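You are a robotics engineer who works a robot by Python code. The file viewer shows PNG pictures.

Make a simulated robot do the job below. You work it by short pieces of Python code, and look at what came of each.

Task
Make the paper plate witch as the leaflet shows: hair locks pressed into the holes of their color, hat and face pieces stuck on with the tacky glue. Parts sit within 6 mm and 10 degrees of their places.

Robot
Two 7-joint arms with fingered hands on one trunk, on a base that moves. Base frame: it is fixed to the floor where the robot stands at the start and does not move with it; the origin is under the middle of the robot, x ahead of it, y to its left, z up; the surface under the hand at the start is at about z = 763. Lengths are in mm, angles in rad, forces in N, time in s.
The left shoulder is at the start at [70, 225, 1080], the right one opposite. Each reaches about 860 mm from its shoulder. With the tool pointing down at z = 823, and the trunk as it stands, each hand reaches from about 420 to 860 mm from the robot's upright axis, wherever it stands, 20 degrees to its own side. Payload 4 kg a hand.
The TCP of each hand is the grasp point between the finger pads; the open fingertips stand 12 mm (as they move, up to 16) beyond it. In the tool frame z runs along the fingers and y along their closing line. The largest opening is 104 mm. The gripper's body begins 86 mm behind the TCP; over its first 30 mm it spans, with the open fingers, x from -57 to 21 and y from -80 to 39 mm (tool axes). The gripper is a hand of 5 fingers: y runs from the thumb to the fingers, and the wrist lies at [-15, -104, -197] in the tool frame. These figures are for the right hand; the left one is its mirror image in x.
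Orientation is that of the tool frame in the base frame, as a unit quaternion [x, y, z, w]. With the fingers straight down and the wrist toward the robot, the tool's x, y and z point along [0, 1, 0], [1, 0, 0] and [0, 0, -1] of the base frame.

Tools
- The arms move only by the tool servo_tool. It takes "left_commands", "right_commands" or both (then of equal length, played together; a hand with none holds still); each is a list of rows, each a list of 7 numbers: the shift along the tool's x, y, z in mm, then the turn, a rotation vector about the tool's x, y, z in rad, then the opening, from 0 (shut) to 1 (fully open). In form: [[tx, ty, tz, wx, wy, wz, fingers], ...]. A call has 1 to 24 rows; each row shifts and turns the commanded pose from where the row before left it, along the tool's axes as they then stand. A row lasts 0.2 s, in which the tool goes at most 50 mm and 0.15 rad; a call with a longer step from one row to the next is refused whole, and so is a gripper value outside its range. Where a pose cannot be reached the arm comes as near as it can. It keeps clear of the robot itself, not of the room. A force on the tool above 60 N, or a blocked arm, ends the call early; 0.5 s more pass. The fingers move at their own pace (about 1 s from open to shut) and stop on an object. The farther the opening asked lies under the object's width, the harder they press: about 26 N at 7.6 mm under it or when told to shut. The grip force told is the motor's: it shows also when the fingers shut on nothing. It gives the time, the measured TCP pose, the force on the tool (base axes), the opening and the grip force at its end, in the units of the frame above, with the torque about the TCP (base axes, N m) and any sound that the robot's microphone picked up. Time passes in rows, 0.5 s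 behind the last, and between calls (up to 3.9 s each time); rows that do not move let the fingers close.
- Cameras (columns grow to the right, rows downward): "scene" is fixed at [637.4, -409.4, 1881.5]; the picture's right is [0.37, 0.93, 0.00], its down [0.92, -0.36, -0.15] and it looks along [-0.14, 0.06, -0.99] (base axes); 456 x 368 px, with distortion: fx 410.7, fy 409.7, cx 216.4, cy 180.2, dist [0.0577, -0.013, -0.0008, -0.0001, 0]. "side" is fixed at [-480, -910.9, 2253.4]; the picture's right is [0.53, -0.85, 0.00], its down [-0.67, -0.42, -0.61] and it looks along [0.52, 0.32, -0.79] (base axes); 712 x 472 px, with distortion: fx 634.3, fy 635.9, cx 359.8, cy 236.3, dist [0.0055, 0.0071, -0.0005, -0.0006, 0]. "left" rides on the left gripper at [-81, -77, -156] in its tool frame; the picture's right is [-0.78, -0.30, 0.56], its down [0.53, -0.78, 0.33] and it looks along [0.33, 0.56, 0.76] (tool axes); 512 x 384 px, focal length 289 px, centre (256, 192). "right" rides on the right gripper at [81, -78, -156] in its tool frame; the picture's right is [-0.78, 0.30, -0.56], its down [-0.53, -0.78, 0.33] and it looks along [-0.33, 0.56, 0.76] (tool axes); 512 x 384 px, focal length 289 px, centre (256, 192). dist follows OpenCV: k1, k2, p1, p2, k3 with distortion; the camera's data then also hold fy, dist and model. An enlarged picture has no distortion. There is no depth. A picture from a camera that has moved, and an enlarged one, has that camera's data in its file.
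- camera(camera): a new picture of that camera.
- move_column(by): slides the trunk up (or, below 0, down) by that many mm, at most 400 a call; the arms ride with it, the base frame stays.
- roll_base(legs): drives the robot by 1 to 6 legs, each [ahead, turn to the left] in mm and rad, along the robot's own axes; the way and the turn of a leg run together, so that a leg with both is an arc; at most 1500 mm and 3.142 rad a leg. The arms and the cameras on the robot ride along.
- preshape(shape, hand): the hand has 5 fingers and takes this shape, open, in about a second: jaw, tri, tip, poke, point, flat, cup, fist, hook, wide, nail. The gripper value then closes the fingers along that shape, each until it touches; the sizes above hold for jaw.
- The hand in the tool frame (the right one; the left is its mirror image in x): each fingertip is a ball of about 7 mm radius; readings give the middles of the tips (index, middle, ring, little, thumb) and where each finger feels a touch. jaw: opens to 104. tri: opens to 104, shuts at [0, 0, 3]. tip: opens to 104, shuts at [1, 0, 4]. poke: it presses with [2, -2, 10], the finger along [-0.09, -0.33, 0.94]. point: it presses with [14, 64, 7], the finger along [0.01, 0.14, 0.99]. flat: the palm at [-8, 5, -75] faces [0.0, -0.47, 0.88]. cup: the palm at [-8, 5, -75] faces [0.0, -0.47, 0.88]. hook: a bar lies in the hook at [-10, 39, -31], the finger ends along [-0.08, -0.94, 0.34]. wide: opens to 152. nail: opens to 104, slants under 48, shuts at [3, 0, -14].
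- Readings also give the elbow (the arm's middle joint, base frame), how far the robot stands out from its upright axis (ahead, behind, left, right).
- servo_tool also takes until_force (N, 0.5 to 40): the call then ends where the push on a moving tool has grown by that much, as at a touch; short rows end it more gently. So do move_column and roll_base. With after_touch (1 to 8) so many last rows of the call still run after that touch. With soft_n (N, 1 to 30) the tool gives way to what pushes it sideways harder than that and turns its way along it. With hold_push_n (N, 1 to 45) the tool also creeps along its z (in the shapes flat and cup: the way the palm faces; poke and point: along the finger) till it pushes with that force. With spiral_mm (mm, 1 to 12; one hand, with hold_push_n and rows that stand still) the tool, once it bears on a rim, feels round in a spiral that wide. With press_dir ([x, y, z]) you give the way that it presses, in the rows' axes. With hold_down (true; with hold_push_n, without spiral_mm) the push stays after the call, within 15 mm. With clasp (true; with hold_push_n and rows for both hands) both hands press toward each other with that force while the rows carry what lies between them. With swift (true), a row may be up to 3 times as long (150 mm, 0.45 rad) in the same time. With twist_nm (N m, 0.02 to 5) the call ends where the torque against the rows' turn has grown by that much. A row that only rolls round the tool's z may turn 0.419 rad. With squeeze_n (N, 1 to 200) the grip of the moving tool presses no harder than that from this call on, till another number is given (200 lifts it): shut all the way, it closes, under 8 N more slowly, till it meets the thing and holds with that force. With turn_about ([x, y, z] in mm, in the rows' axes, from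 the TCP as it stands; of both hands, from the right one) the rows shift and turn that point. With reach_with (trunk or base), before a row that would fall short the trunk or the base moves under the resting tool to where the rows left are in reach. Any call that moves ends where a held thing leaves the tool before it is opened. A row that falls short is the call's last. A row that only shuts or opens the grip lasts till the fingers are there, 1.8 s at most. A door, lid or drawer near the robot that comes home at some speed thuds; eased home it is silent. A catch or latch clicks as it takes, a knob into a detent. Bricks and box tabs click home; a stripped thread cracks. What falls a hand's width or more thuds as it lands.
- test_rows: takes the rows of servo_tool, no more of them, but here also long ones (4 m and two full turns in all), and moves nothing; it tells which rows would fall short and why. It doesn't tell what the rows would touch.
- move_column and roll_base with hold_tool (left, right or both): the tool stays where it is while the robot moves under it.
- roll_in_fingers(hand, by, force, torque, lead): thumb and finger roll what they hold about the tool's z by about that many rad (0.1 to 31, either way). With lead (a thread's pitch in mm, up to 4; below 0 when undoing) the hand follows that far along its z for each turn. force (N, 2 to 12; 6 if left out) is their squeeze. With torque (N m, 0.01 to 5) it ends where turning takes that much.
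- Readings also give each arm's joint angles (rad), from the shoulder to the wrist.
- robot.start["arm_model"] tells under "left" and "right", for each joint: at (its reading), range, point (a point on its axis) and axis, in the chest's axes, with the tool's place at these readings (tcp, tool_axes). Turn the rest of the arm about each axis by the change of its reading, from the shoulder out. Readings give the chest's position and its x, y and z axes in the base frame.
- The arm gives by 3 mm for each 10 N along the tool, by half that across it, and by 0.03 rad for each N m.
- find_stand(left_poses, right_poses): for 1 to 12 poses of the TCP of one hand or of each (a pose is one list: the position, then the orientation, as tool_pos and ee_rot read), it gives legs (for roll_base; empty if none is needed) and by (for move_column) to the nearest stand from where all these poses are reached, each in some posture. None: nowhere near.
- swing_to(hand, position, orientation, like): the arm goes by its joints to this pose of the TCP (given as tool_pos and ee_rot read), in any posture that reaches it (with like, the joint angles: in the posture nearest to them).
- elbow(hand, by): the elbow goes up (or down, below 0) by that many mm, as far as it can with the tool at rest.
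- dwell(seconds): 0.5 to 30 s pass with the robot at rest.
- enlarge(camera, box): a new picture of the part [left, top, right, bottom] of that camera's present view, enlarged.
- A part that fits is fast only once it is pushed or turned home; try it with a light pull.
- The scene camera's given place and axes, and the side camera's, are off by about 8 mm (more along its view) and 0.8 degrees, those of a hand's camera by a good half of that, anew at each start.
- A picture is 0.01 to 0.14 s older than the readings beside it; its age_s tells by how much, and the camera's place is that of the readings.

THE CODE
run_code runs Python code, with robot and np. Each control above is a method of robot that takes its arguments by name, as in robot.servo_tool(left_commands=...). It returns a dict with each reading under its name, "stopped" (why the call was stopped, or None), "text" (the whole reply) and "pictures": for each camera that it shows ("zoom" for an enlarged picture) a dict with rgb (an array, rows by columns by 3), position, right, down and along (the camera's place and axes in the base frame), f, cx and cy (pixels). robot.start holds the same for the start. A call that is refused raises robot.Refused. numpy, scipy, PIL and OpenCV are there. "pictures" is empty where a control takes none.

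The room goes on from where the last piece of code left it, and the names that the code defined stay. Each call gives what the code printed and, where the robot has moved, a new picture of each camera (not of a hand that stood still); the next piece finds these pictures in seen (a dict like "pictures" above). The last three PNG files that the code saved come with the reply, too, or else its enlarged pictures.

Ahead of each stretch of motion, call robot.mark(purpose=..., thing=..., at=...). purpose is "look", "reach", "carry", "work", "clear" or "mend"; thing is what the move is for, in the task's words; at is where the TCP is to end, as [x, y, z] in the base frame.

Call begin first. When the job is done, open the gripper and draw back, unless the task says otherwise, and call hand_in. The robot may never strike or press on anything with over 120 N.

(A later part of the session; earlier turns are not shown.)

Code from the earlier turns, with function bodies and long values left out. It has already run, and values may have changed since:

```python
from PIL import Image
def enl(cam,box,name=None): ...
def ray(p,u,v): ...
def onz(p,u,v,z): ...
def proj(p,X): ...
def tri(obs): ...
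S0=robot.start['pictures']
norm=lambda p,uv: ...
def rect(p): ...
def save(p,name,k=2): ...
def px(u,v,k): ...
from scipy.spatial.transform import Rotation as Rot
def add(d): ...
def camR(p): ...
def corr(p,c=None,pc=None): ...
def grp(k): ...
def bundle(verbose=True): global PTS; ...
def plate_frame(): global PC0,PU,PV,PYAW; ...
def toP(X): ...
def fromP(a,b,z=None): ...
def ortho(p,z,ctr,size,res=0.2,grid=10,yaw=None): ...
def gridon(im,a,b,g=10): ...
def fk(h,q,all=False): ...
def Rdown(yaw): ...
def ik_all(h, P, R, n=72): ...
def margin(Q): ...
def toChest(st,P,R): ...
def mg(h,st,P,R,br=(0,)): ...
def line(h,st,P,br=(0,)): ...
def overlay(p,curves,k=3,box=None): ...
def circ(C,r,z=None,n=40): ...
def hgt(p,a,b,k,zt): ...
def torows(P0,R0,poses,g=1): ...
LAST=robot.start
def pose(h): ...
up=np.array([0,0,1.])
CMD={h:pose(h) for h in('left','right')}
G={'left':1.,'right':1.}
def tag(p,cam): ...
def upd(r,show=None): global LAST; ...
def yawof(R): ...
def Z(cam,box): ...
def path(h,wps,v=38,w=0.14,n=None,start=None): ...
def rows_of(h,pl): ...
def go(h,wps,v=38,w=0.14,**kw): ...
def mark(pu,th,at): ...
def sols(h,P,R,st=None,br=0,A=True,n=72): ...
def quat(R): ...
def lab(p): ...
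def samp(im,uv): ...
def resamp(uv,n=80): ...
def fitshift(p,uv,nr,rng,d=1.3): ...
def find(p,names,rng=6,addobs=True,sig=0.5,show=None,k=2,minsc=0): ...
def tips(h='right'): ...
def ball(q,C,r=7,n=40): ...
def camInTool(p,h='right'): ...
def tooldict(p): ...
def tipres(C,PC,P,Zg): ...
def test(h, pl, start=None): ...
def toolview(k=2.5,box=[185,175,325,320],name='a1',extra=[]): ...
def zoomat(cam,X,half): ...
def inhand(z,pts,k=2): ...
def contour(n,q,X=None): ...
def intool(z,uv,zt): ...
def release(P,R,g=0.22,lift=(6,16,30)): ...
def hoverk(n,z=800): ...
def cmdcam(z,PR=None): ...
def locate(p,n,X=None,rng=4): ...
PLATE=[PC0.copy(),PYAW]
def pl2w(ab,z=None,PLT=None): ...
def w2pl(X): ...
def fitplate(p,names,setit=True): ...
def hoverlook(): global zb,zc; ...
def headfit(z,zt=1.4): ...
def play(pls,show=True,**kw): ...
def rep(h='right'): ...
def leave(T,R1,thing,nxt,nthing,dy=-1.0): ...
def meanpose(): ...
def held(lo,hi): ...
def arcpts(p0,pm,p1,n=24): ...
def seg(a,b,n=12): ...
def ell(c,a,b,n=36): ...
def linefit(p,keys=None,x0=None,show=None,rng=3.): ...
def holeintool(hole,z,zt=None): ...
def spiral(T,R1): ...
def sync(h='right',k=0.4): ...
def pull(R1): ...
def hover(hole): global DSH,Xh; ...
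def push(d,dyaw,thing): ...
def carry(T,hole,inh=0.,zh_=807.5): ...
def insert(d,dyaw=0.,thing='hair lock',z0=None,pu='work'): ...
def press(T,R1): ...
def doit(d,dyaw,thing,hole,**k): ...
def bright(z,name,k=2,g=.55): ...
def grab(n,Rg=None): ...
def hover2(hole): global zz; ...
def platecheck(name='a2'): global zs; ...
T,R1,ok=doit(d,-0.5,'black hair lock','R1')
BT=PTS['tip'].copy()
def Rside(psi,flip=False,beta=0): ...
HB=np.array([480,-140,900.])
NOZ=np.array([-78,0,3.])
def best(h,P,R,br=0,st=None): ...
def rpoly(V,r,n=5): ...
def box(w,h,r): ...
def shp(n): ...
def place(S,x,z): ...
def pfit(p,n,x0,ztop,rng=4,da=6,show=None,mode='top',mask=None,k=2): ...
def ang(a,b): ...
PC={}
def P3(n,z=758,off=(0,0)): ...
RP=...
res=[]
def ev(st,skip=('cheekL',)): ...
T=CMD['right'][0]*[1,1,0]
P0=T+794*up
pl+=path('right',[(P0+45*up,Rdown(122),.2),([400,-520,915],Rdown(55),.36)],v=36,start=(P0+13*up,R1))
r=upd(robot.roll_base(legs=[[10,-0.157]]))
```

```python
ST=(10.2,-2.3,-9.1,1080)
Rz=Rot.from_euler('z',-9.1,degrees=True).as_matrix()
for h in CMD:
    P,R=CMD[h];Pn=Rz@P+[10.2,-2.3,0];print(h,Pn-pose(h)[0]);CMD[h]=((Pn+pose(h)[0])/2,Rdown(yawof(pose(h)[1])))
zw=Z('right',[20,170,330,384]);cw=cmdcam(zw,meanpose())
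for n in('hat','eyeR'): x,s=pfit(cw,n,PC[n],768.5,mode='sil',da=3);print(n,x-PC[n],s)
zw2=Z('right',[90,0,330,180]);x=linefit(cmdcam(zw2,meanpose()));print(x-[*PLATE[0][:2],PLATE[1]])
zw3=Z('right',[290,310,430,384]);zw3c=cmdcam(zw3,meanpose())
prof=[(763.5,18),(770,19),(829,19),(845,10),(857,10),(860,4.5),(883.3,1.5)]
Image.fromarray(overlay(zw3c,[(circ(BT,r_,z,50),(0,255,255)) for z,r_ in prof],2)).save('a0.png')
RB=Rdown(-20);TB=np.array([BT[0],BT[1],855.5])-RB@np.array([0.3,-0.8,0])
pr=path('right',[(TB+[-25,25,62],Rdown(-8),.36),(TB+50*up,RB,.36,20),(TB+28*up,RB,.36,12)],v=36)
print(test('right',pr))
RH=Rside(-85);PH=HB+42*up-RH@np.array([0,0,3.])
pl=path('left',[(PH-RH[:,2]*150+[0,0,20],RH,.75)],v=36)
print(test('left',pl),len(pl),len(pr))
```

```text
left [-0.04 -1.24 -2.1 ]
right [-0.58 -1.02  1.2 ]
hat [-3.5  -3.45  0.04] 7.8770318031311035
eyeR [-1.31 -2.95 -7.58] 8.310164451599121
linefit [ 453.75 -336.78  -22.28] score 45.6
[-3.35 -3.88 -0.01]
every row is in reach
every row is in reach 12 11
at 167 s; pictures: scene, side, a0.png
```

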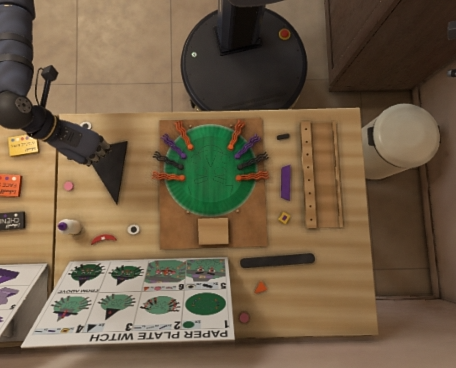

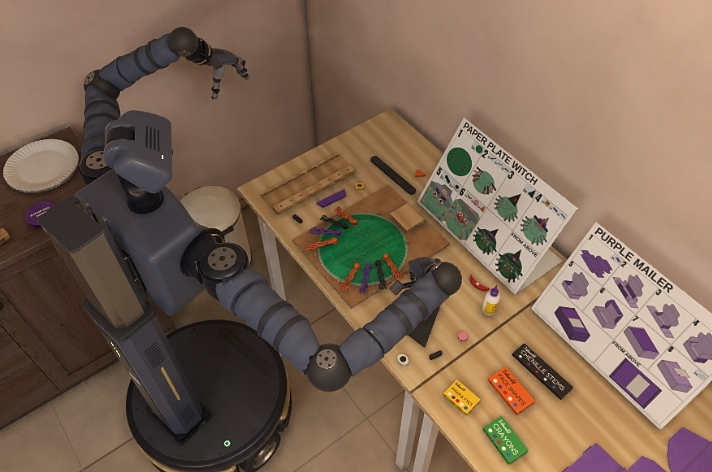

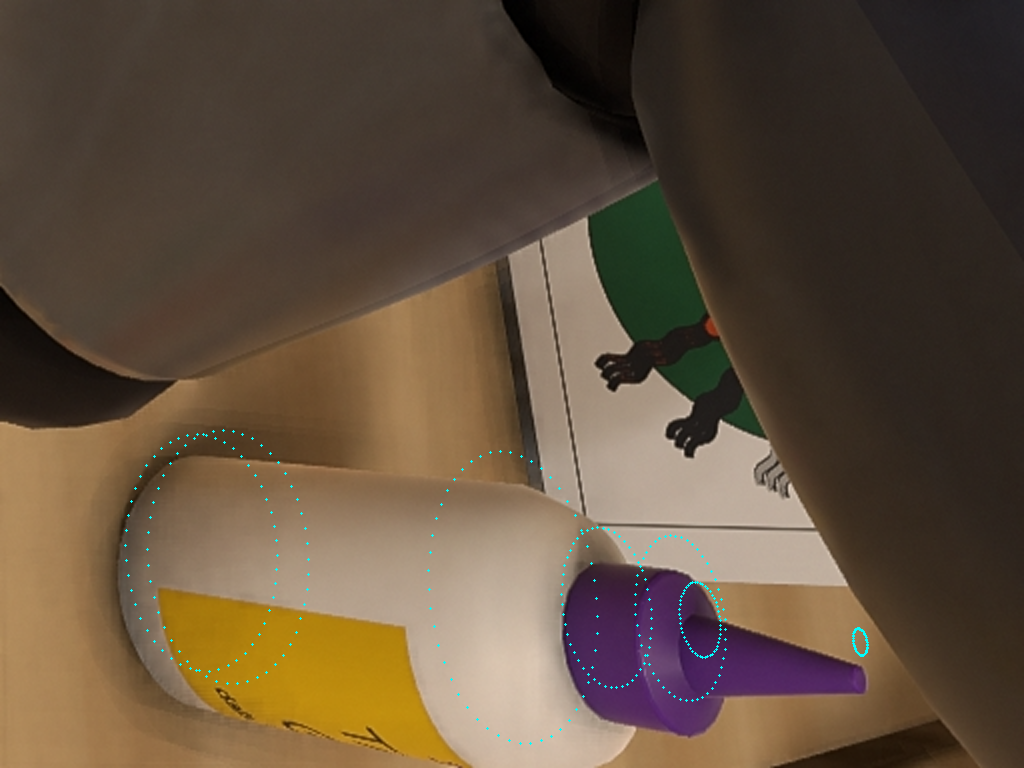

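```python
BT=np.array([463.3,-736.3,883.5])
TB=np.array([BT[0],BT[1],855.5])-RB@np.array([0.3,-0.8,0])
mark('reach','tacky glue',TB)
upd(robot.preshape(shape='tri',hand='left'))
pr=path('right',[(TB+[-25,25,64],Rdown(-8),.36),(TB+50*up,RB,.36,20),(TB+24*up,RB,.36,12)],v=36)
pl=path('left',[(PH-RH[:,2]*150+[0,0,20],RH,.75)],v=36)
r=play({'left':pl,'right':pr});print(LAST['right_joint angles'],LAST['left_joint angles'],LAST['left_elbow'],LAST['left_fingertips'])
sync(k=.5);sync('left',.5)
zw3=Z('right',[170,170,330,330]);zw3c=cmdcam(zw3,meanpose())
Image.fromarray(overlay(zw3c,[(circ(BT,r_,z,50),(0,255,255)) for z,r_ in prof],2)).save('a0.png')
```

```text
t=170.6 stop=None left P=[466.9  14.3 964.1] yaw=4.8 d=[0.23 1.88 2.1 ] F=[-0.5, 0.2, -0.1] op=79.4 gf=0.1 {}
t=170.6 stop=None right P=[ 464.7 -735.1  878.3] yaw=-20.2 d=[ 0.75  1.76 -1.2 ] F=[-0.1, 0.3, 0.1] op=38.6 gf=0.0 {}
[1.485, 1.325, -1.456, 1.033, 1.609, -0.951, -0.12] [0.166, 1.014, -0.552, 2.412, -0.072, -0.354, 2.562] [204.1, 473.8, 899.5] [[-9.2, 46.3, 4.5], [8.8, 44.9, 3.8], [24.9, -7.6, -55.8], [35.8, -8.9, -61.9], [-0.6, -47.2, 4.5]]
at 171 s; pictures: scene, right, left, side, a0.png
```

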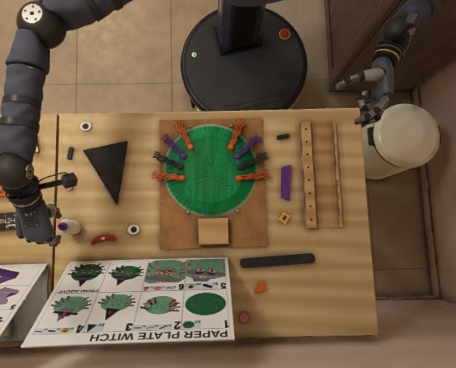

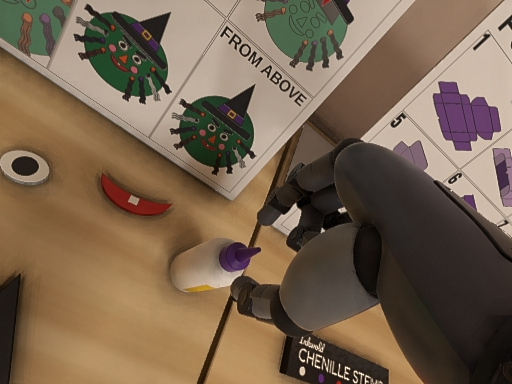

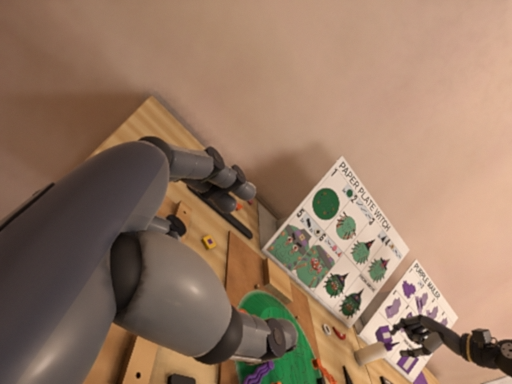

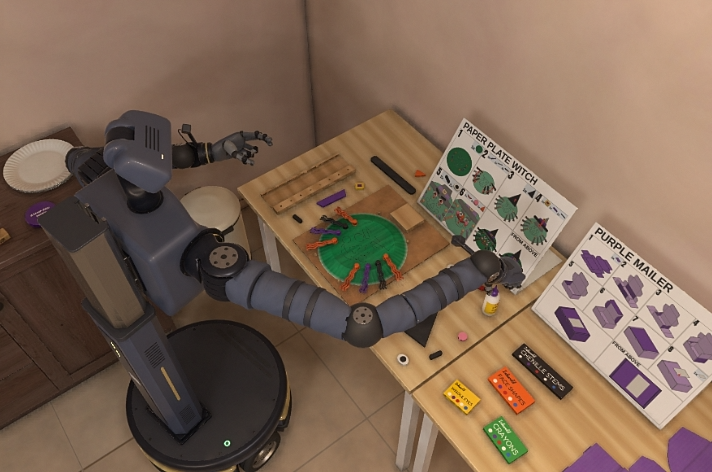

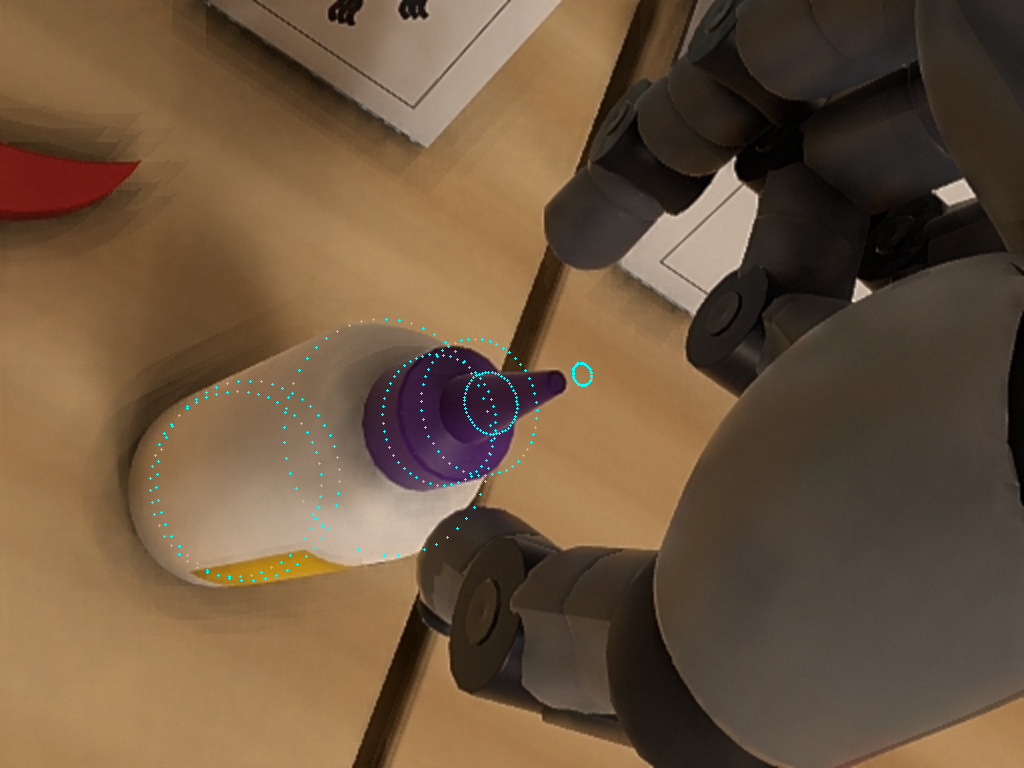

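```python
X1=onz(corr(zw3c),*px(556,382,2),883.3);X2=onz(corr(zw3c),*px(456,412,2),857);print(X1,X2)
BT=(X1+X2)/2;BT[2]=883.4;BT0=BT.copy()
TB=np.array([BT[0],BT[1],855.0])-RB@np.array([0.3,-0.8,0])
r=play({'right':[(TB+dz*up,RB,.34) for dz in (17,10,4,0,0)]+[(TB,RB,0.)]},squeeze_n=11,until_force=4)
print(LAST['right_fingertips'])
assert not r['stopped'] and held(16,24)
TB0=pose('right')
zg=toolview(1.5,box=[150,170,330,330],name='a0')
```

```text
[ 461.64 -732.17  883.3 ] [ 461.88 -732.24  857.  ]
t=173.4 stop=None right P=[ 464.  -731.3  855.4] yaw=-20.2 d=[1.59 1.46 0.4 ] F=[0.1, 1.0, 0.2] op=15.6 gf=4.7 {'right_touch': [[-0.2, 11.1, 4.0], None, None, None, [-0.6, -9.5, 3.5]]}
[[1.0, 14.3, 4.5], [-8.5, -4.1, -51.6], [-25.2, -6.9, -60.0], [-35.9, -8.6, -66.6], [0.0, -13.5, 2.8]]
at 173 s; pictures: scene, right, side, a0.png
```

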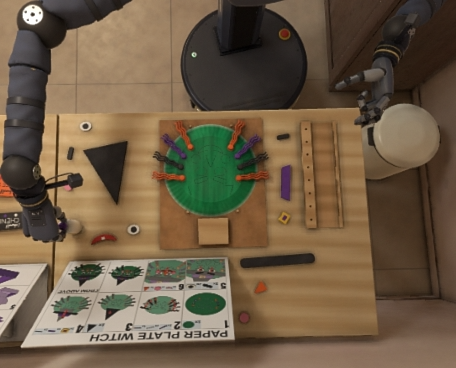

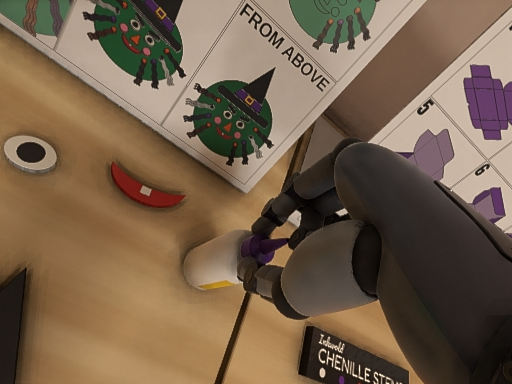

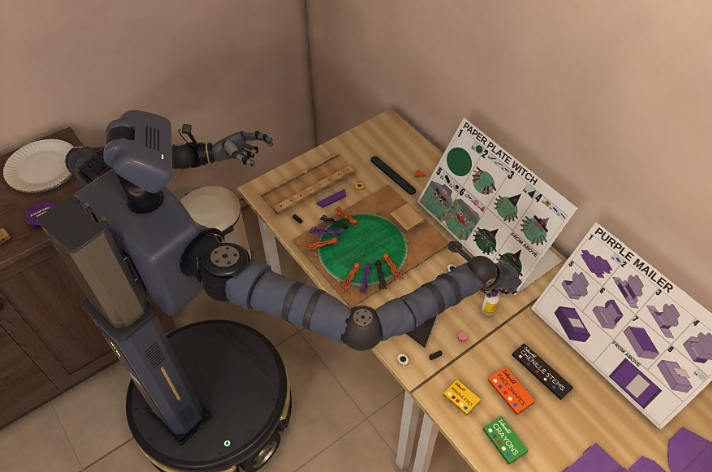

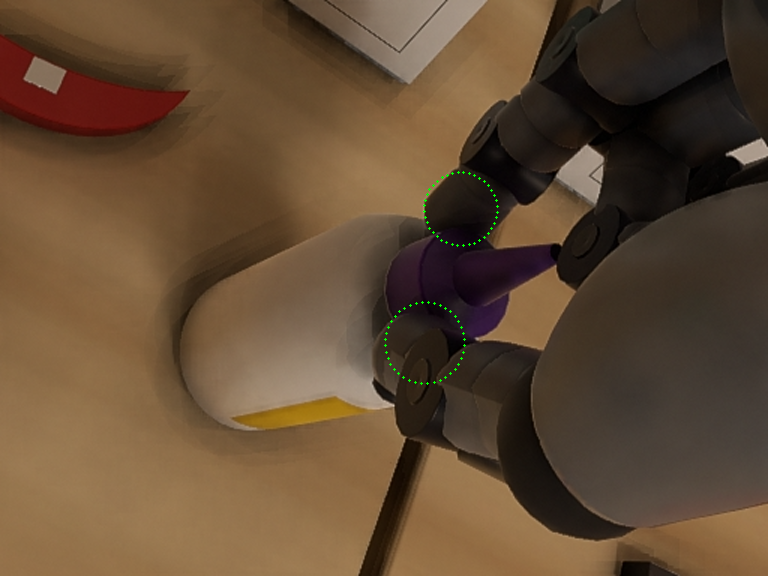

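```python
RHr=Rdown(40);THr=HB+92*up-RHr@np.array([0.3,-0.5,0])
mark('carry','tacky glue',THr)
r=play({'right':[(TB+dz*up,RB,0.) for dz in (0,0,3,9,18)]},squeeze_n=12)
assert held(16,24) and not r['stopped']
pr=path('right',[(TB+[-5,15,60],Rdown(-15),0,22),([460,-480,985],Rdown(10),0),(THr+[0,-45,0],Rdown(36),0),(THr,RHr,0,18)],v=34)
print(test('right',pr));r=play({'right':pr});print(LAST['right_joint angles'],LAST['right_fingertips'])
zl=Z('left',[200,120,512,384]);save(zl,'a0',2)
zg=toolview(1.5,box=[150,170,330,330],name='a1')
```

```text
t=174.9 stop=None right P=[ 462.2 -732.6  873.8] yaw=-20.2 d=[-0.21  0.16  0.8 ] F=[0.7, 0.6, -0.6] op=16.8 gf=11.2 {'right_touch': [[-1.2, 10.9, 4.2], None, None, None, [-0.1, -9.2, 2.4]]}
every row is in reach
t=179.6 stop=None right P=[ 481.2 -139.4  993.6] yaw=39.9 d=[0.62 0.51 1.6 ] F=[0.1, -0.4, -1.4] op=15.5 gf=12.0 {'right_touch': [[0.5, 11.0, 4.2], None, None, None, [0.2, -7.9, 3.0]]}
[1.758, 0.752, -1.428, 1.984, 1.546, -1.164, 0.438] [[0.8, 15.0, 3.8], [-7.8, -1.8, -59.1], [-25.2, -3.6, -66.6], [-37.1, -6.0, -71.0], [1.4, -13.4, 3.6]]
at 180 s; pictures: scene, right, side, a0.png, a1.png
```

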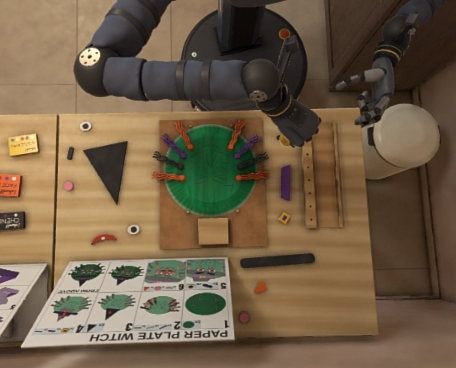

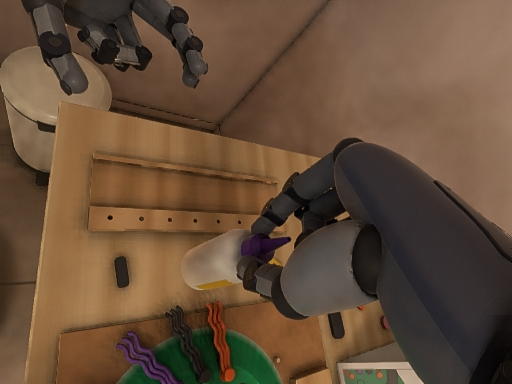

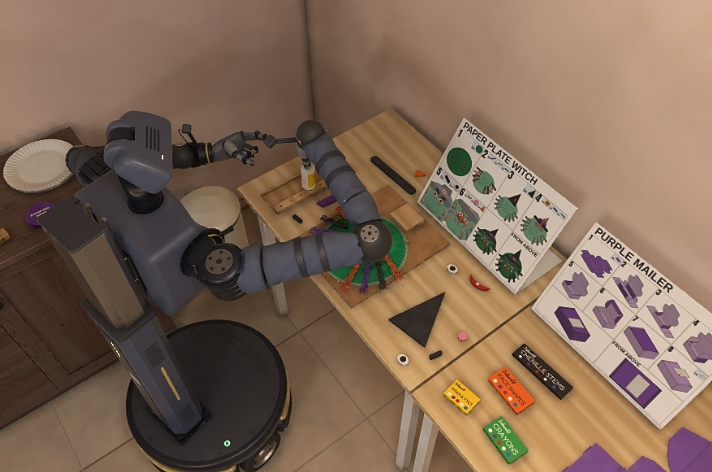

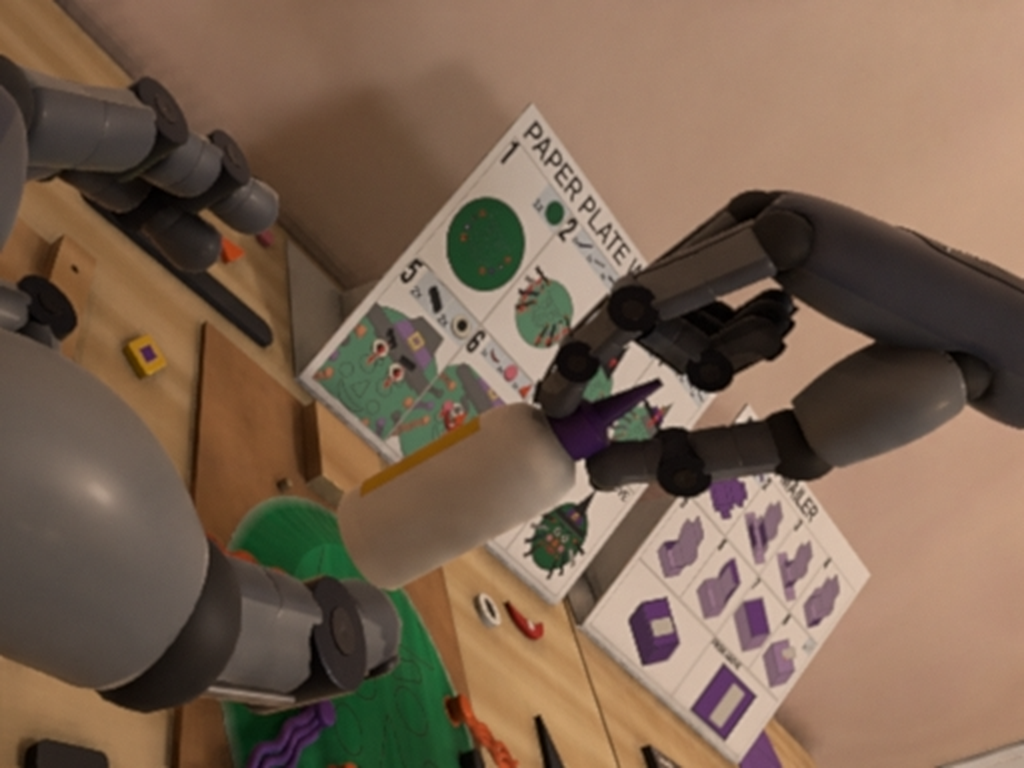

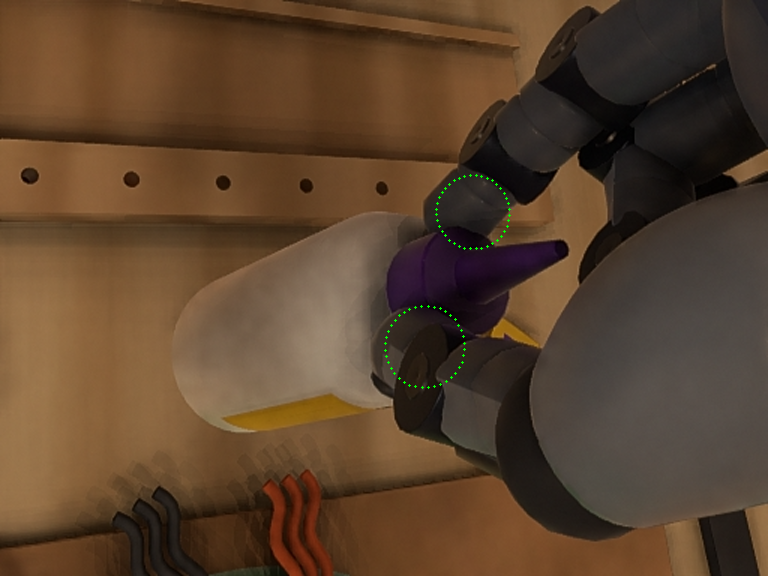

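```python
P,R=pose('right');ax=P+R@np.array([1.5,0.5,50]);print(ax)
PH=np.array([ax[0],ax[1],P[2]-92+42])-RH@np.array([0,0,3.])
pl=path('left',[(PH-RH[:,2]*50,RH,.72),(PH,RH,.66,16)],v=36);pl+=pl[-1:]
print(test('left',pl))
mark('reach','tacky glue',PH)
r=play({'left':pl});rep('right')
zl=Z('left',[150,120,420,384]);q=corr(zl);t=tips('left')
Image.fromarray(overlay(zl,[(ball(q,t[i]),(0,255,0)) for i in(0,1,4)]+[(circ([PH[0],PH[1],0]+RH@np.array([0,0,3.]),r_,z-763+P[2]-92,50),(0,255,255)) for z,r_ in prof],2)).save('a0.png')
zg=toolview(1.5,box=[100,130,330,340],name='a1')
```

```text
[ 480.61 -137.71  943.61]
every row is in reach
t=181.4 stop=stopped in row 3 (left hand): the arm was blocked (forearm on something outside); the commanded pose is now the measured one left P=[474.8 -32.3 948.4] yaw=4.8 d=[0. 0. 0.] F=[-0.1, -0.3, -1.1] op=76.8 gf=0.1 {'right_touch': [[-0.1, 10.9, 3.9], None, None, None, [0.2, -8.5, 2.6]]}
t=181.4 stop=stopped in row 3 (left hand): the arm was blocked (forearm on something outside); the commanded pose is now the measured one right P=[ 482.  -139.7  993.7] yaw=40.1 d=[1.42 0.21 1.7 ] F=[0.6, 0.0, -0.4] op=15.5 gf=12.1 {'right_touch': [[-0.1, 10.9, 3.9], None, None, None, [0.2, -8.5, 2.6]]}
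at 181 s; hardest press of base, trunk or arm so far: 32 N; pictures: scene, left, side, a0.png, a1.png
```

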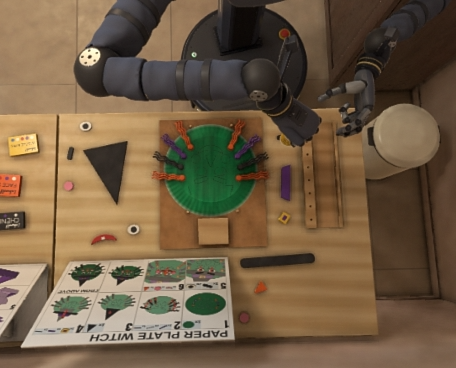

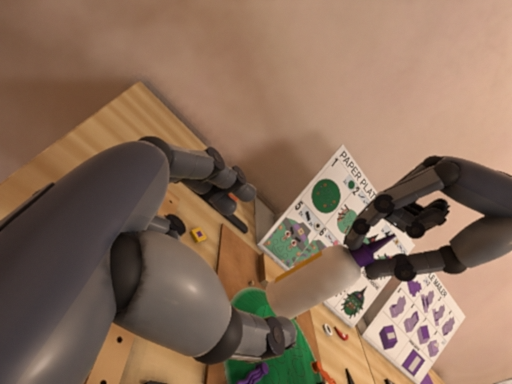

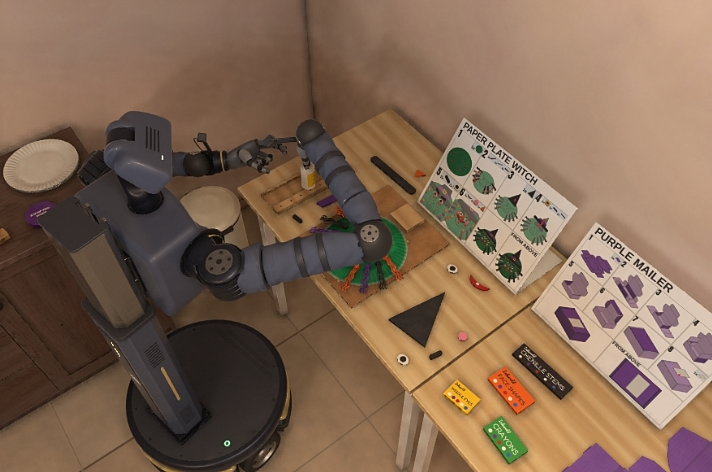

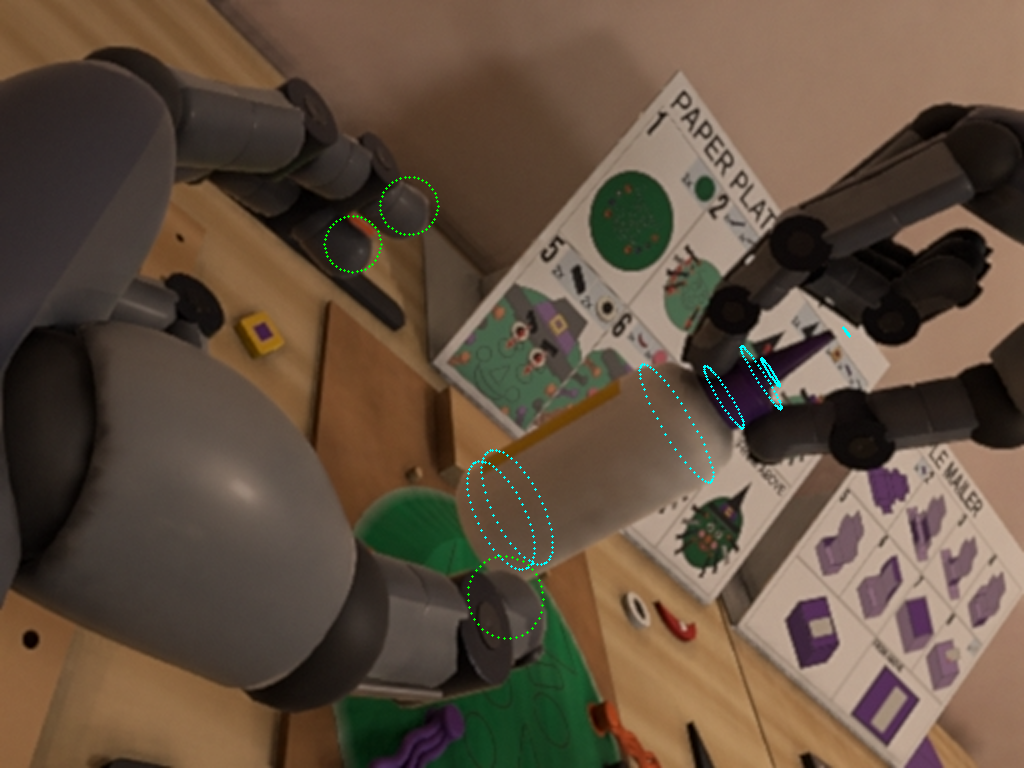

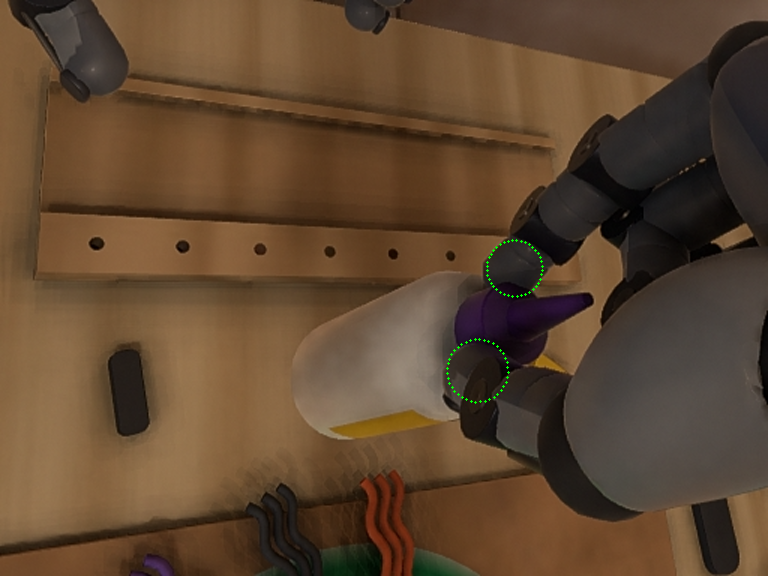

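```python
print(LAST['left_elbow'],LAST['left_joint angles'],toP(LAST['left_elbow']))
s_now=robot.camera(camera='side')['pictures']['side']['rgb'];c_now=robot.camera(camera='scene')['pictures']['scene']['rgb']
a=np.concatenate([S0['side']['rgb'][100:330,0:260],s_now[100:330,0:260]],1);save(a,'a0',2.6)
zq=Z('scene',[310,0,456,120]);save(zq,'a1',2)
q=corr(S0['side']);print(proj(q,LAST['left_elbow']),proj(corr(S0['scene']),LAST['left_elbow']))
```

```text
[241.7, 440.3, 875.4] [0.354, 0.888, -0.782, 2.354, -0.182, -0.464, 2.595] [-642.26 -476.07]
[104.53 164.13] [451.16 -21.32]
at 181 s; hardest press of base, trunk or arm so far: 32 N; pictures: a0.png, a1.png
```

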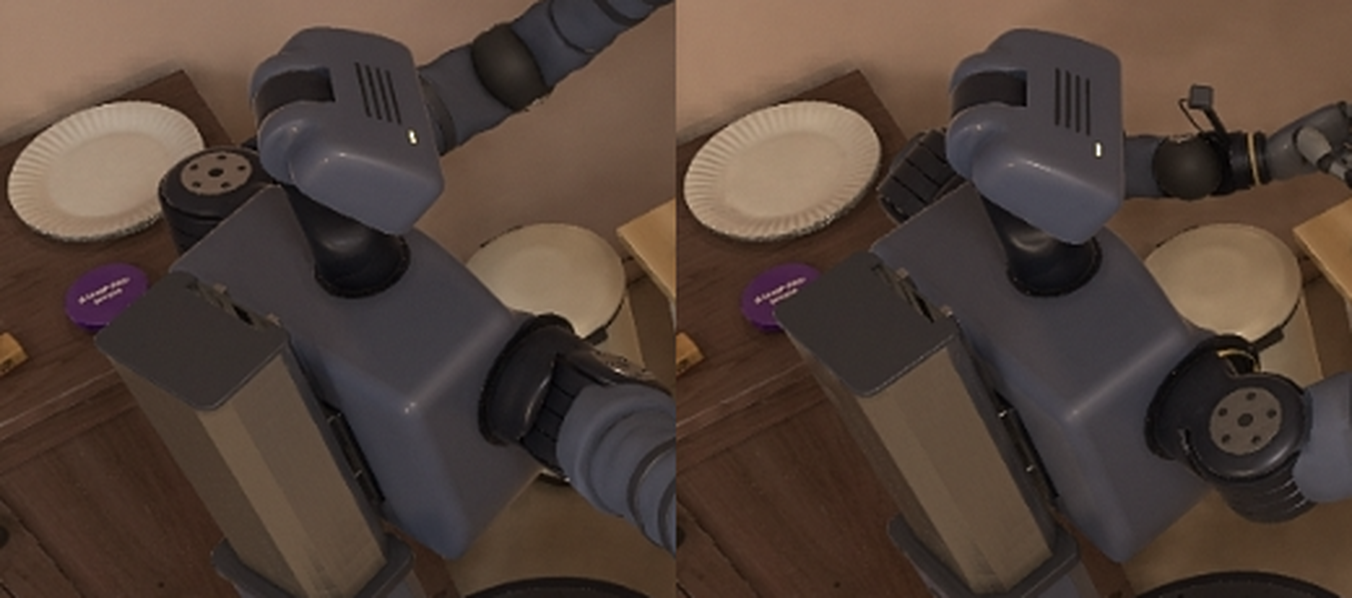

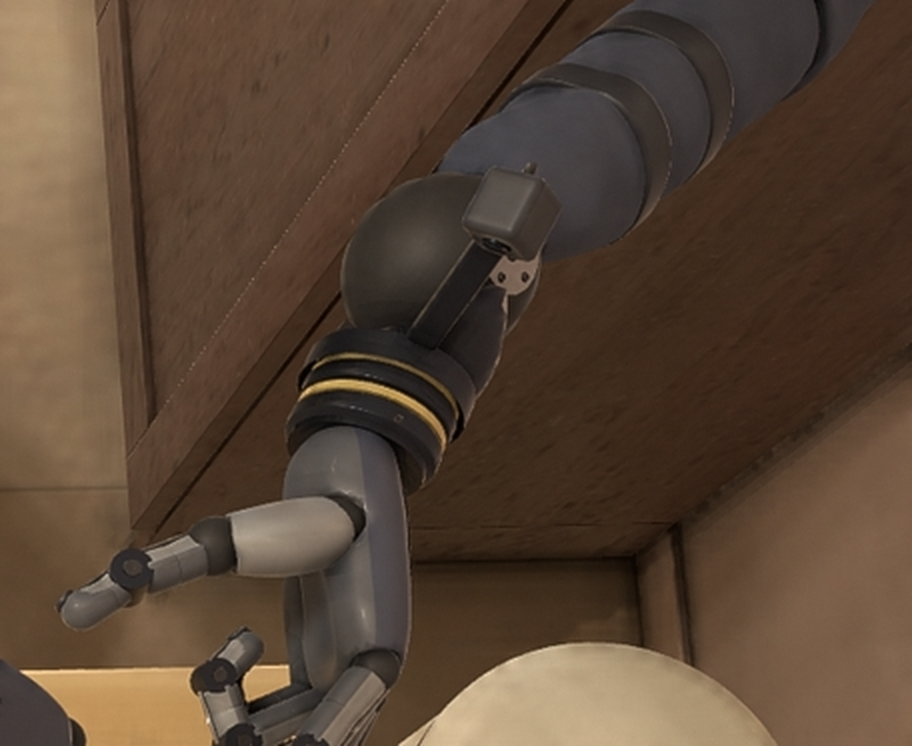

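```python
mark('mend','tacky glue',pose('left')[0])
r=upd(robot.elbow(hand='left',by=150));print(r['left_elbow'],r['left_joint angles']);rep('left')
assert r['left_elbow'][2]>980
CMD['left']=(pose('left')[0],RH);G['left']=.74
CMD['right']=((CMD['right'][0]+pose('right')[0])/2,CMD['right'][1])
mark('reach','tacky glue',PH)
pl=path('left',[(PH-RH[:,2]*45,RH,.72),(PH,RH,.66,16)],v=30)
print(test('left',pl))
r=play({'left':pl});print(r['left_elbow'],r['left_joint angles']);rep('right')
zl=Z('left',[150,120,420,384]);q=corr(zl);t=tips('left')
Image.fromarray(overlay(zl,[(ball(q,t[i]),(0,255,0)) for i in(0,1,4)]+[(circ([PH[0],PH[1],0]+RH@np.array([0,0,3.]),r_,z-763+P[2]-92,50),(0,255,255)) for z,r_ in prof],2)).save('a0.png')
zg=toolview(1.5,box=[100,130,330,340],name='a1')
```

```text
[273.3, 454.0, 919.5] [0.592, 0.995, -1.059, 2.356, -0.443, -0.524, 2.965]
t=182.4 stop=None left P=[474.9 -31.9 948.2] yaw=4.9 d=[ 0.1  0.4 -0.2] F=[1.0, -0.6, -0.2] op=76.8 gf=0.0 {'right_touch': [[0.2, 11.2, 4.0], None, None, None, [0.0, -8.1, 3.1]]}
Traceback (most recent call last):
  File "code75", line 4, in <module>
    assert r['left_elbow'][2]>980
           ^^^^^^^^^^^^^^^^^^^^^^
AssertionError
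at 182 s; hardest press of base, trunk or arm so far: 32 N; pictures: scene, side
```

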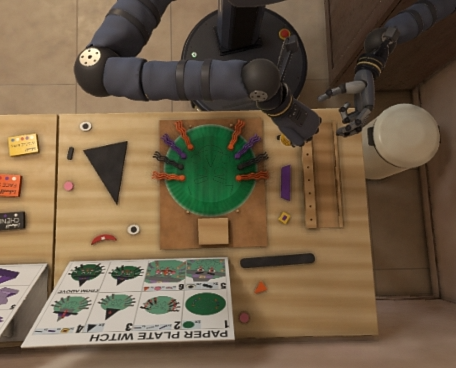

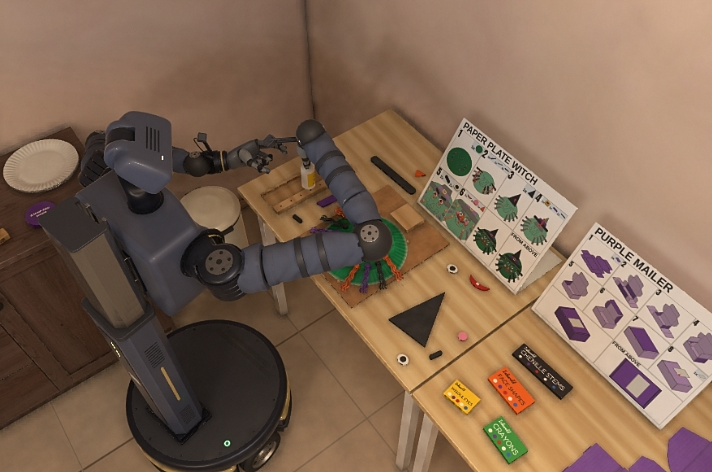

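```python
CMD['left']=(pose('left')[0],RH);G['left']=.74
sync(k=.5)
PH=pose('left')[0];axL=PH+RH@np.array([0,0,3.])
THr=axL+50*up-RHr@np.array([1.5,0.5,0])
mark('carry','tacky glue',THr)
pr=path('right',[(THr+RH[:,2]*45,RHr,0),(THr,RHr,0,16)],v=26);pr+=pr[-1:]
print(test('right',pr))
r=play({'right':pr});rep('left');P=pose('right')[0]
zl=Z('left',[150,120,420,384]);q=corr(zl);t=tips('left')
Image.fromarray(overlay(zl,[(ball(q,t[i]),(0,255,0)) for i in(0,1,4)]+[(circ(axL,r_,z-763+P[2]-92,50),(0,255,255)) for z,r_ in prof],2)).save('a0.png')
zg=toolview(1.5,box=[100,130,330,340],name='a1')
```

```text
every row is in reach
t=184.2 stop=None right P=[476.2 -35.8 999.9] yaw=39.9 d=[0.46 0.56 1.7 ] F=[0.3, 0.0, 0.1] op=16.4 gf=11.4 {'right_touch': [[0.1, 11.3, 3.6], None, None, None, [0.7, -8.9, 3.5]]}
t=184.2 stop=None left P=[474.9 -31.8 948.4] yaw=4.8 d=[0.  0.1 0.2] F=[0.5, 0.3, -0.3] op=76.8 gf=0.0 {'right_touch': [[0.1, 11.3, 3.6], None, None, None, [0.7, -8.9, 3.5]]}
at 184 s; hardest press of base, trunk or arm so far: 32 N; pictures: scene, right, side, a0.png, a1.png
```

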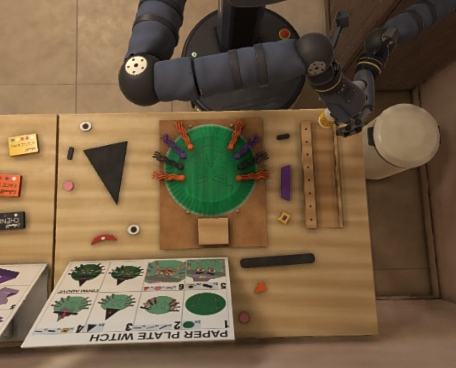

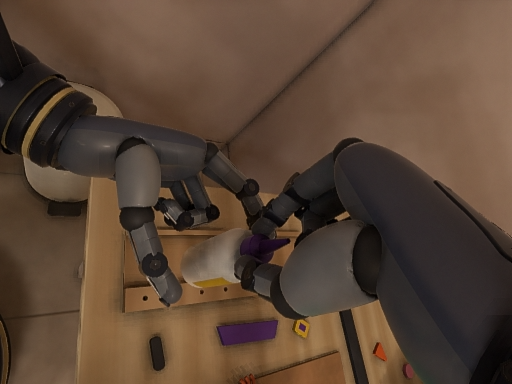

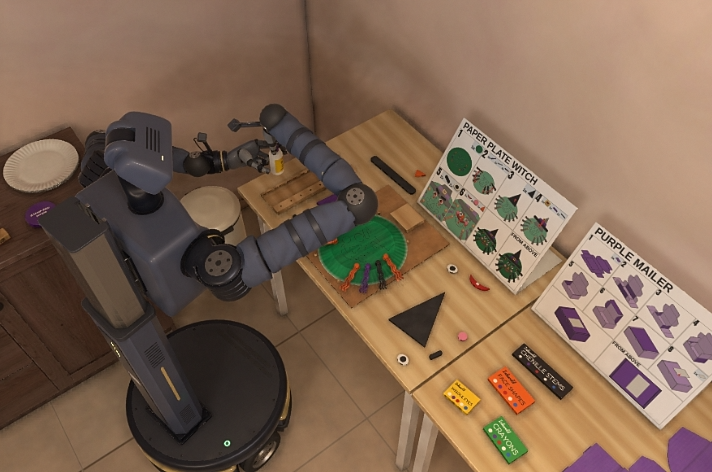

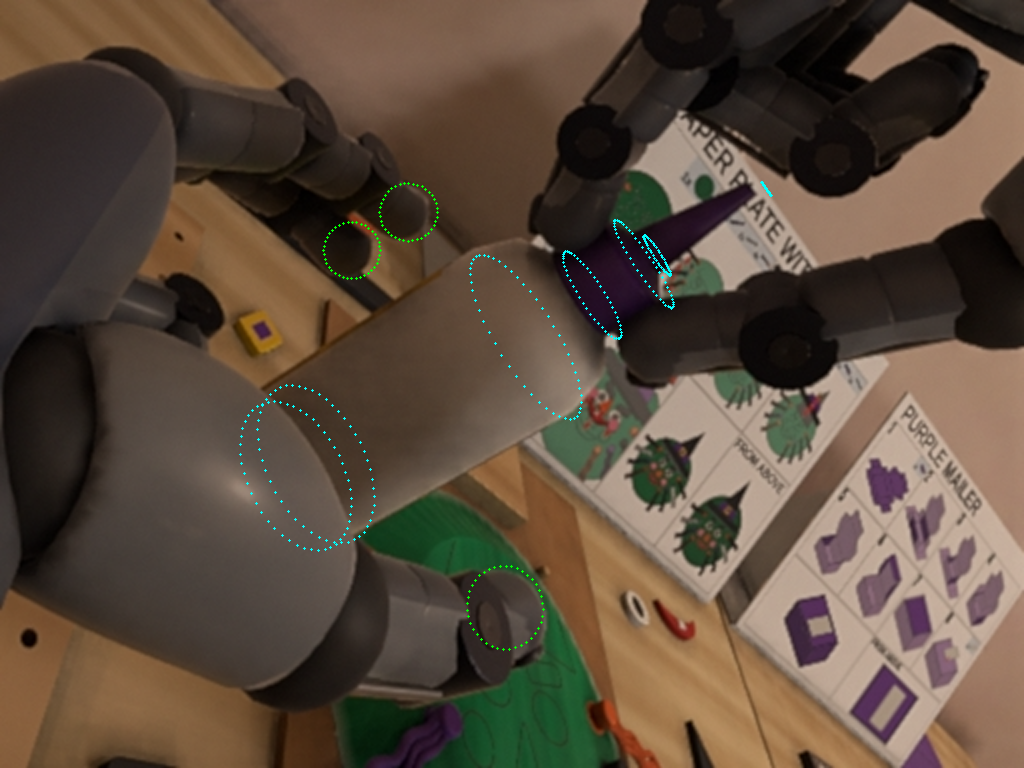

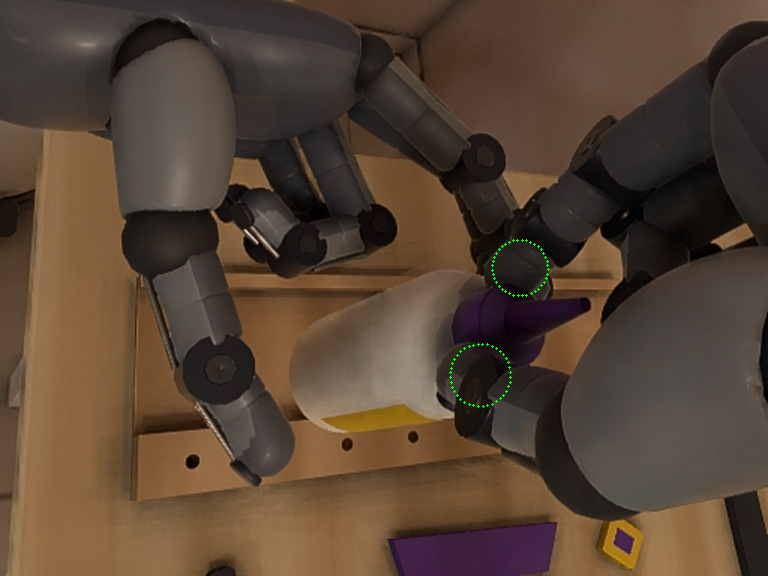

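```python
mark('reach','tacky glue',PH)
r=play({'left':[(PH,RH,.5),(PH,RH,0.),(PH,RH,0.),(PH,RH,0.)]},squeeze_n=12);rep('right');print(LAST['left_fingertips'])
zl=Z('left',[150,120,420,384]);save(zl,'a0',1.5)
zg=toolview(1.5,box=[100,130,330,340],name='a1')
```

```text
t=186.9 stop=None left P=[475.1 -30.6 947.1] yaw=4.9 d=[ 0.2  1.3 -1.1] F=[2.1, 0.1, 0.8] op=31.5 gf=12.1 {'left_touch': [[-8.4, 19.3, 3.7], [7.9, 17.9, 2.8], None, None, [-0.1, -19.5, 3.9]], 'right_touch': [[0.8, 10.3, 4.0], None, None, None, [0.0, -9.1, 2.9]]}
t=186.9 stop=None right P=[475.8 -35.7 999.8] yaw=39.9 d=[0.06 0.66 1.6 ] F=[-2.0, 0.2, -0.1] op=16.5 gf=12.2 {'left_touch': [[-8.4, 19.3, 3.7], [7.9, 17.9, 2.8], None, None, [-0.1, -19.5, 3.9]], 'right_touch': [[0.8, 10.3, 4.0], None, None, None, [0.0, -9.1, 2.9]]}
[[-9.3, 23.1, 3.8], [7.2, 23.4, 5.0], [24.9, -6.7, -63.5], [36.1, -7.9, -68.2], [-0.8, -24.7, 2.6]]
at 187 s; hardest press of base, trunk or arm so far: 32 N; pictures: scene, left, side, a0.png, a1.png
```

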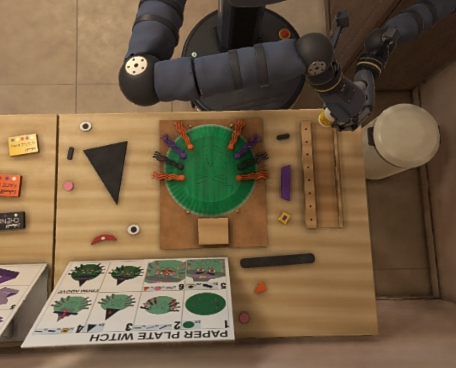

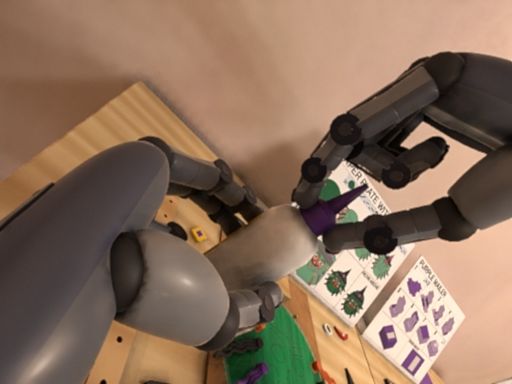

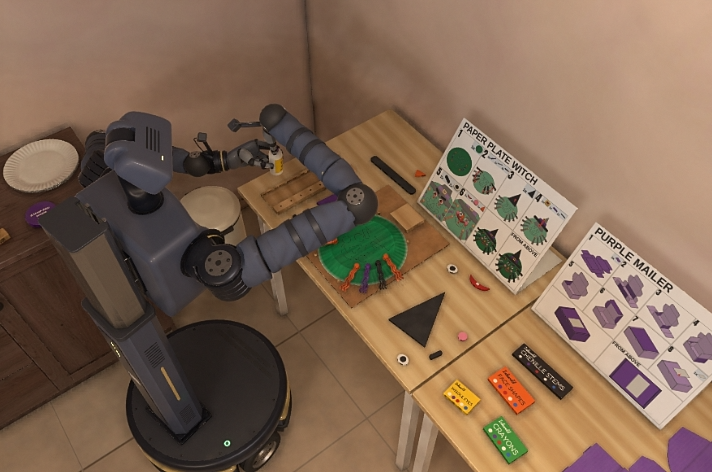

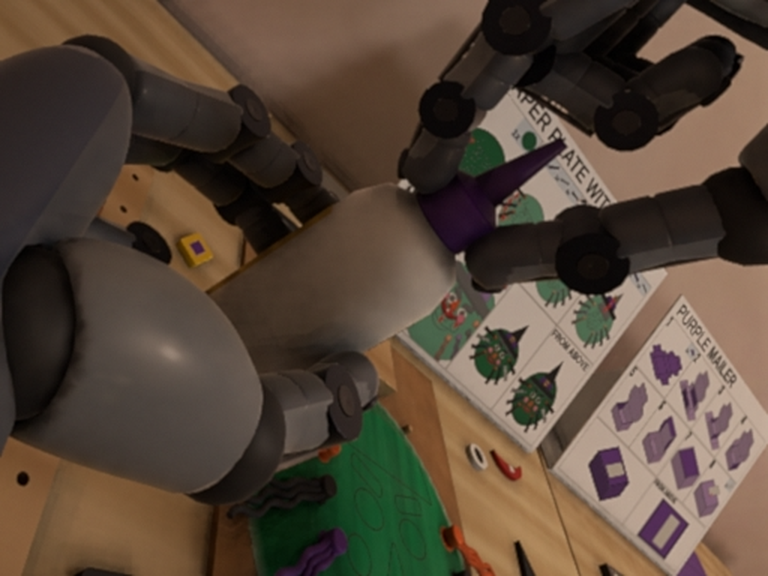

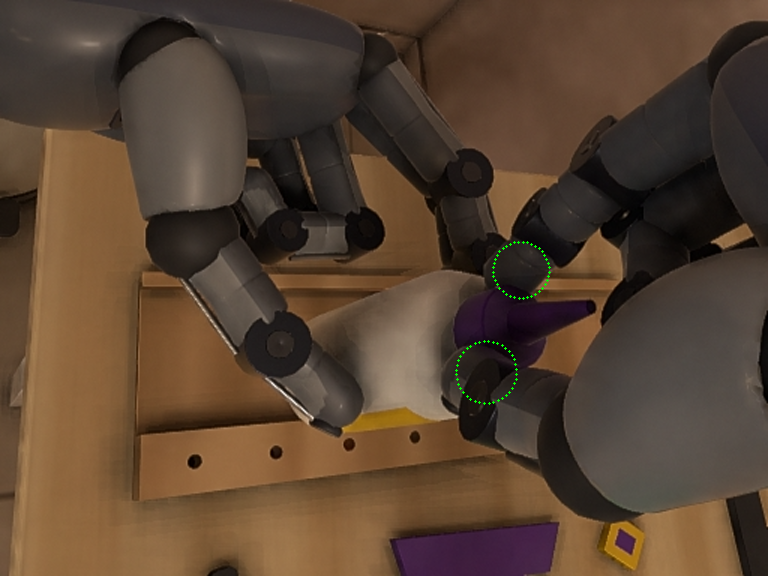

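```python
HAND=dict(L=(PH.copy(),RH.copy()),R=(CMD['right'][0].copy(),RHr.copy()),Lm=pose('left'),Rm=pose('right'))
P=CMD['right'][0];RHat=Rdown(PC['hat'][2]+90);THat=P3('hat',800,(0,59))+[-1,-1.5,0]-RHat@np.array([0,-.5,0])
mark('clear','tacky glue',P+50*up)
r=play({'right':[(P,RHr,0.),(P,RHr,.36)]+[(P+dz*up,RHr,.36) for dz in(10,28,50)]});rep('left')
assert LAST['left_touch'][4] is not None
mark('reach','hat',THat-26*up)
pr=path('right',[(P+[-10,-110,52],Rdown(46),.5),([375,-480,905],Rdown(72),.9),(THat+35*up,RHat,.92),(THat,RHat,.92,14)],v=40);pr+=pr[-1:]
print(test('right',pr));r=play({'right':pr});print(LAST['right_joint angles'],LAST['right_elbow'],LAST['right_fingertips']);sync(k=.5)
zw=Z('right',[0,60,440,384]);cw=cmdcam(zw,meanpose());x,s=pfit(cw,'hat',PC['hat'],768.5,mode='sil',da=2,show='a0');print(x-PC['hat'],s)
zl=Z('left',[150,120,420,384]);save(zl,'a1',1.5)
```

```text
t=189.2 stop=None right P=[ 475.8  -34.4 1048.2] yaw=39.9 d=[0.06 1.96 0.  ] F=[0.2, 0.7, 0.0] op=38.2 gf=0.1 {'left_touch': [[-8.5, 17.6, 4.0], [7.8, 18.5, 2.8], None, None, [-0.5, -20.6, 3.8]]}
t=189.2 stop=None left P=[474.7 -30.7 947.1] yaw=4.8 d=[-0.2  1.2 -1.1] F=[-0.2, 0.0, -0.1] op=31.6 gf=12.0 {'left_touch': [[-8.5, 17.6, 4.0], [7.8, 18.5, 2.8], None, None, [-0.5, -20.6, 3.8]]}
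every row is in reach
t=193.4 stop=None right P=[ 341.5 -587.5  799.4] yaw=80.4 d=[ 0.2   0.85 -0.6 ] F=[1.2, -0.3, 0.4] op=96.3 gf=0.1 {'left_touch': [[-9.6, 18.1, 4.4], [8.3, 17.4, 3.7], None, None, [-0.1, -19.4, 4.1]]}
[1.131, 1.395, -1.299, 1.185, 2.19, -1.555, -1.843] [64.7, -563.7, 1050.0] [[-0.6, 54.6, 3.4], [-8.4, -4.4, -47.4], [-24.8, -7.8, -56.5], [-36.3, -7.9, -62.1], [-0.2, -56.4, 3.3]]
[-3.43 -3.11 -0.03] 6.441134929656982
at 193 s; hardest press of base, trunk or arm so far: 32 N; pictures: scene, right, side, a0.png, a1.png
```

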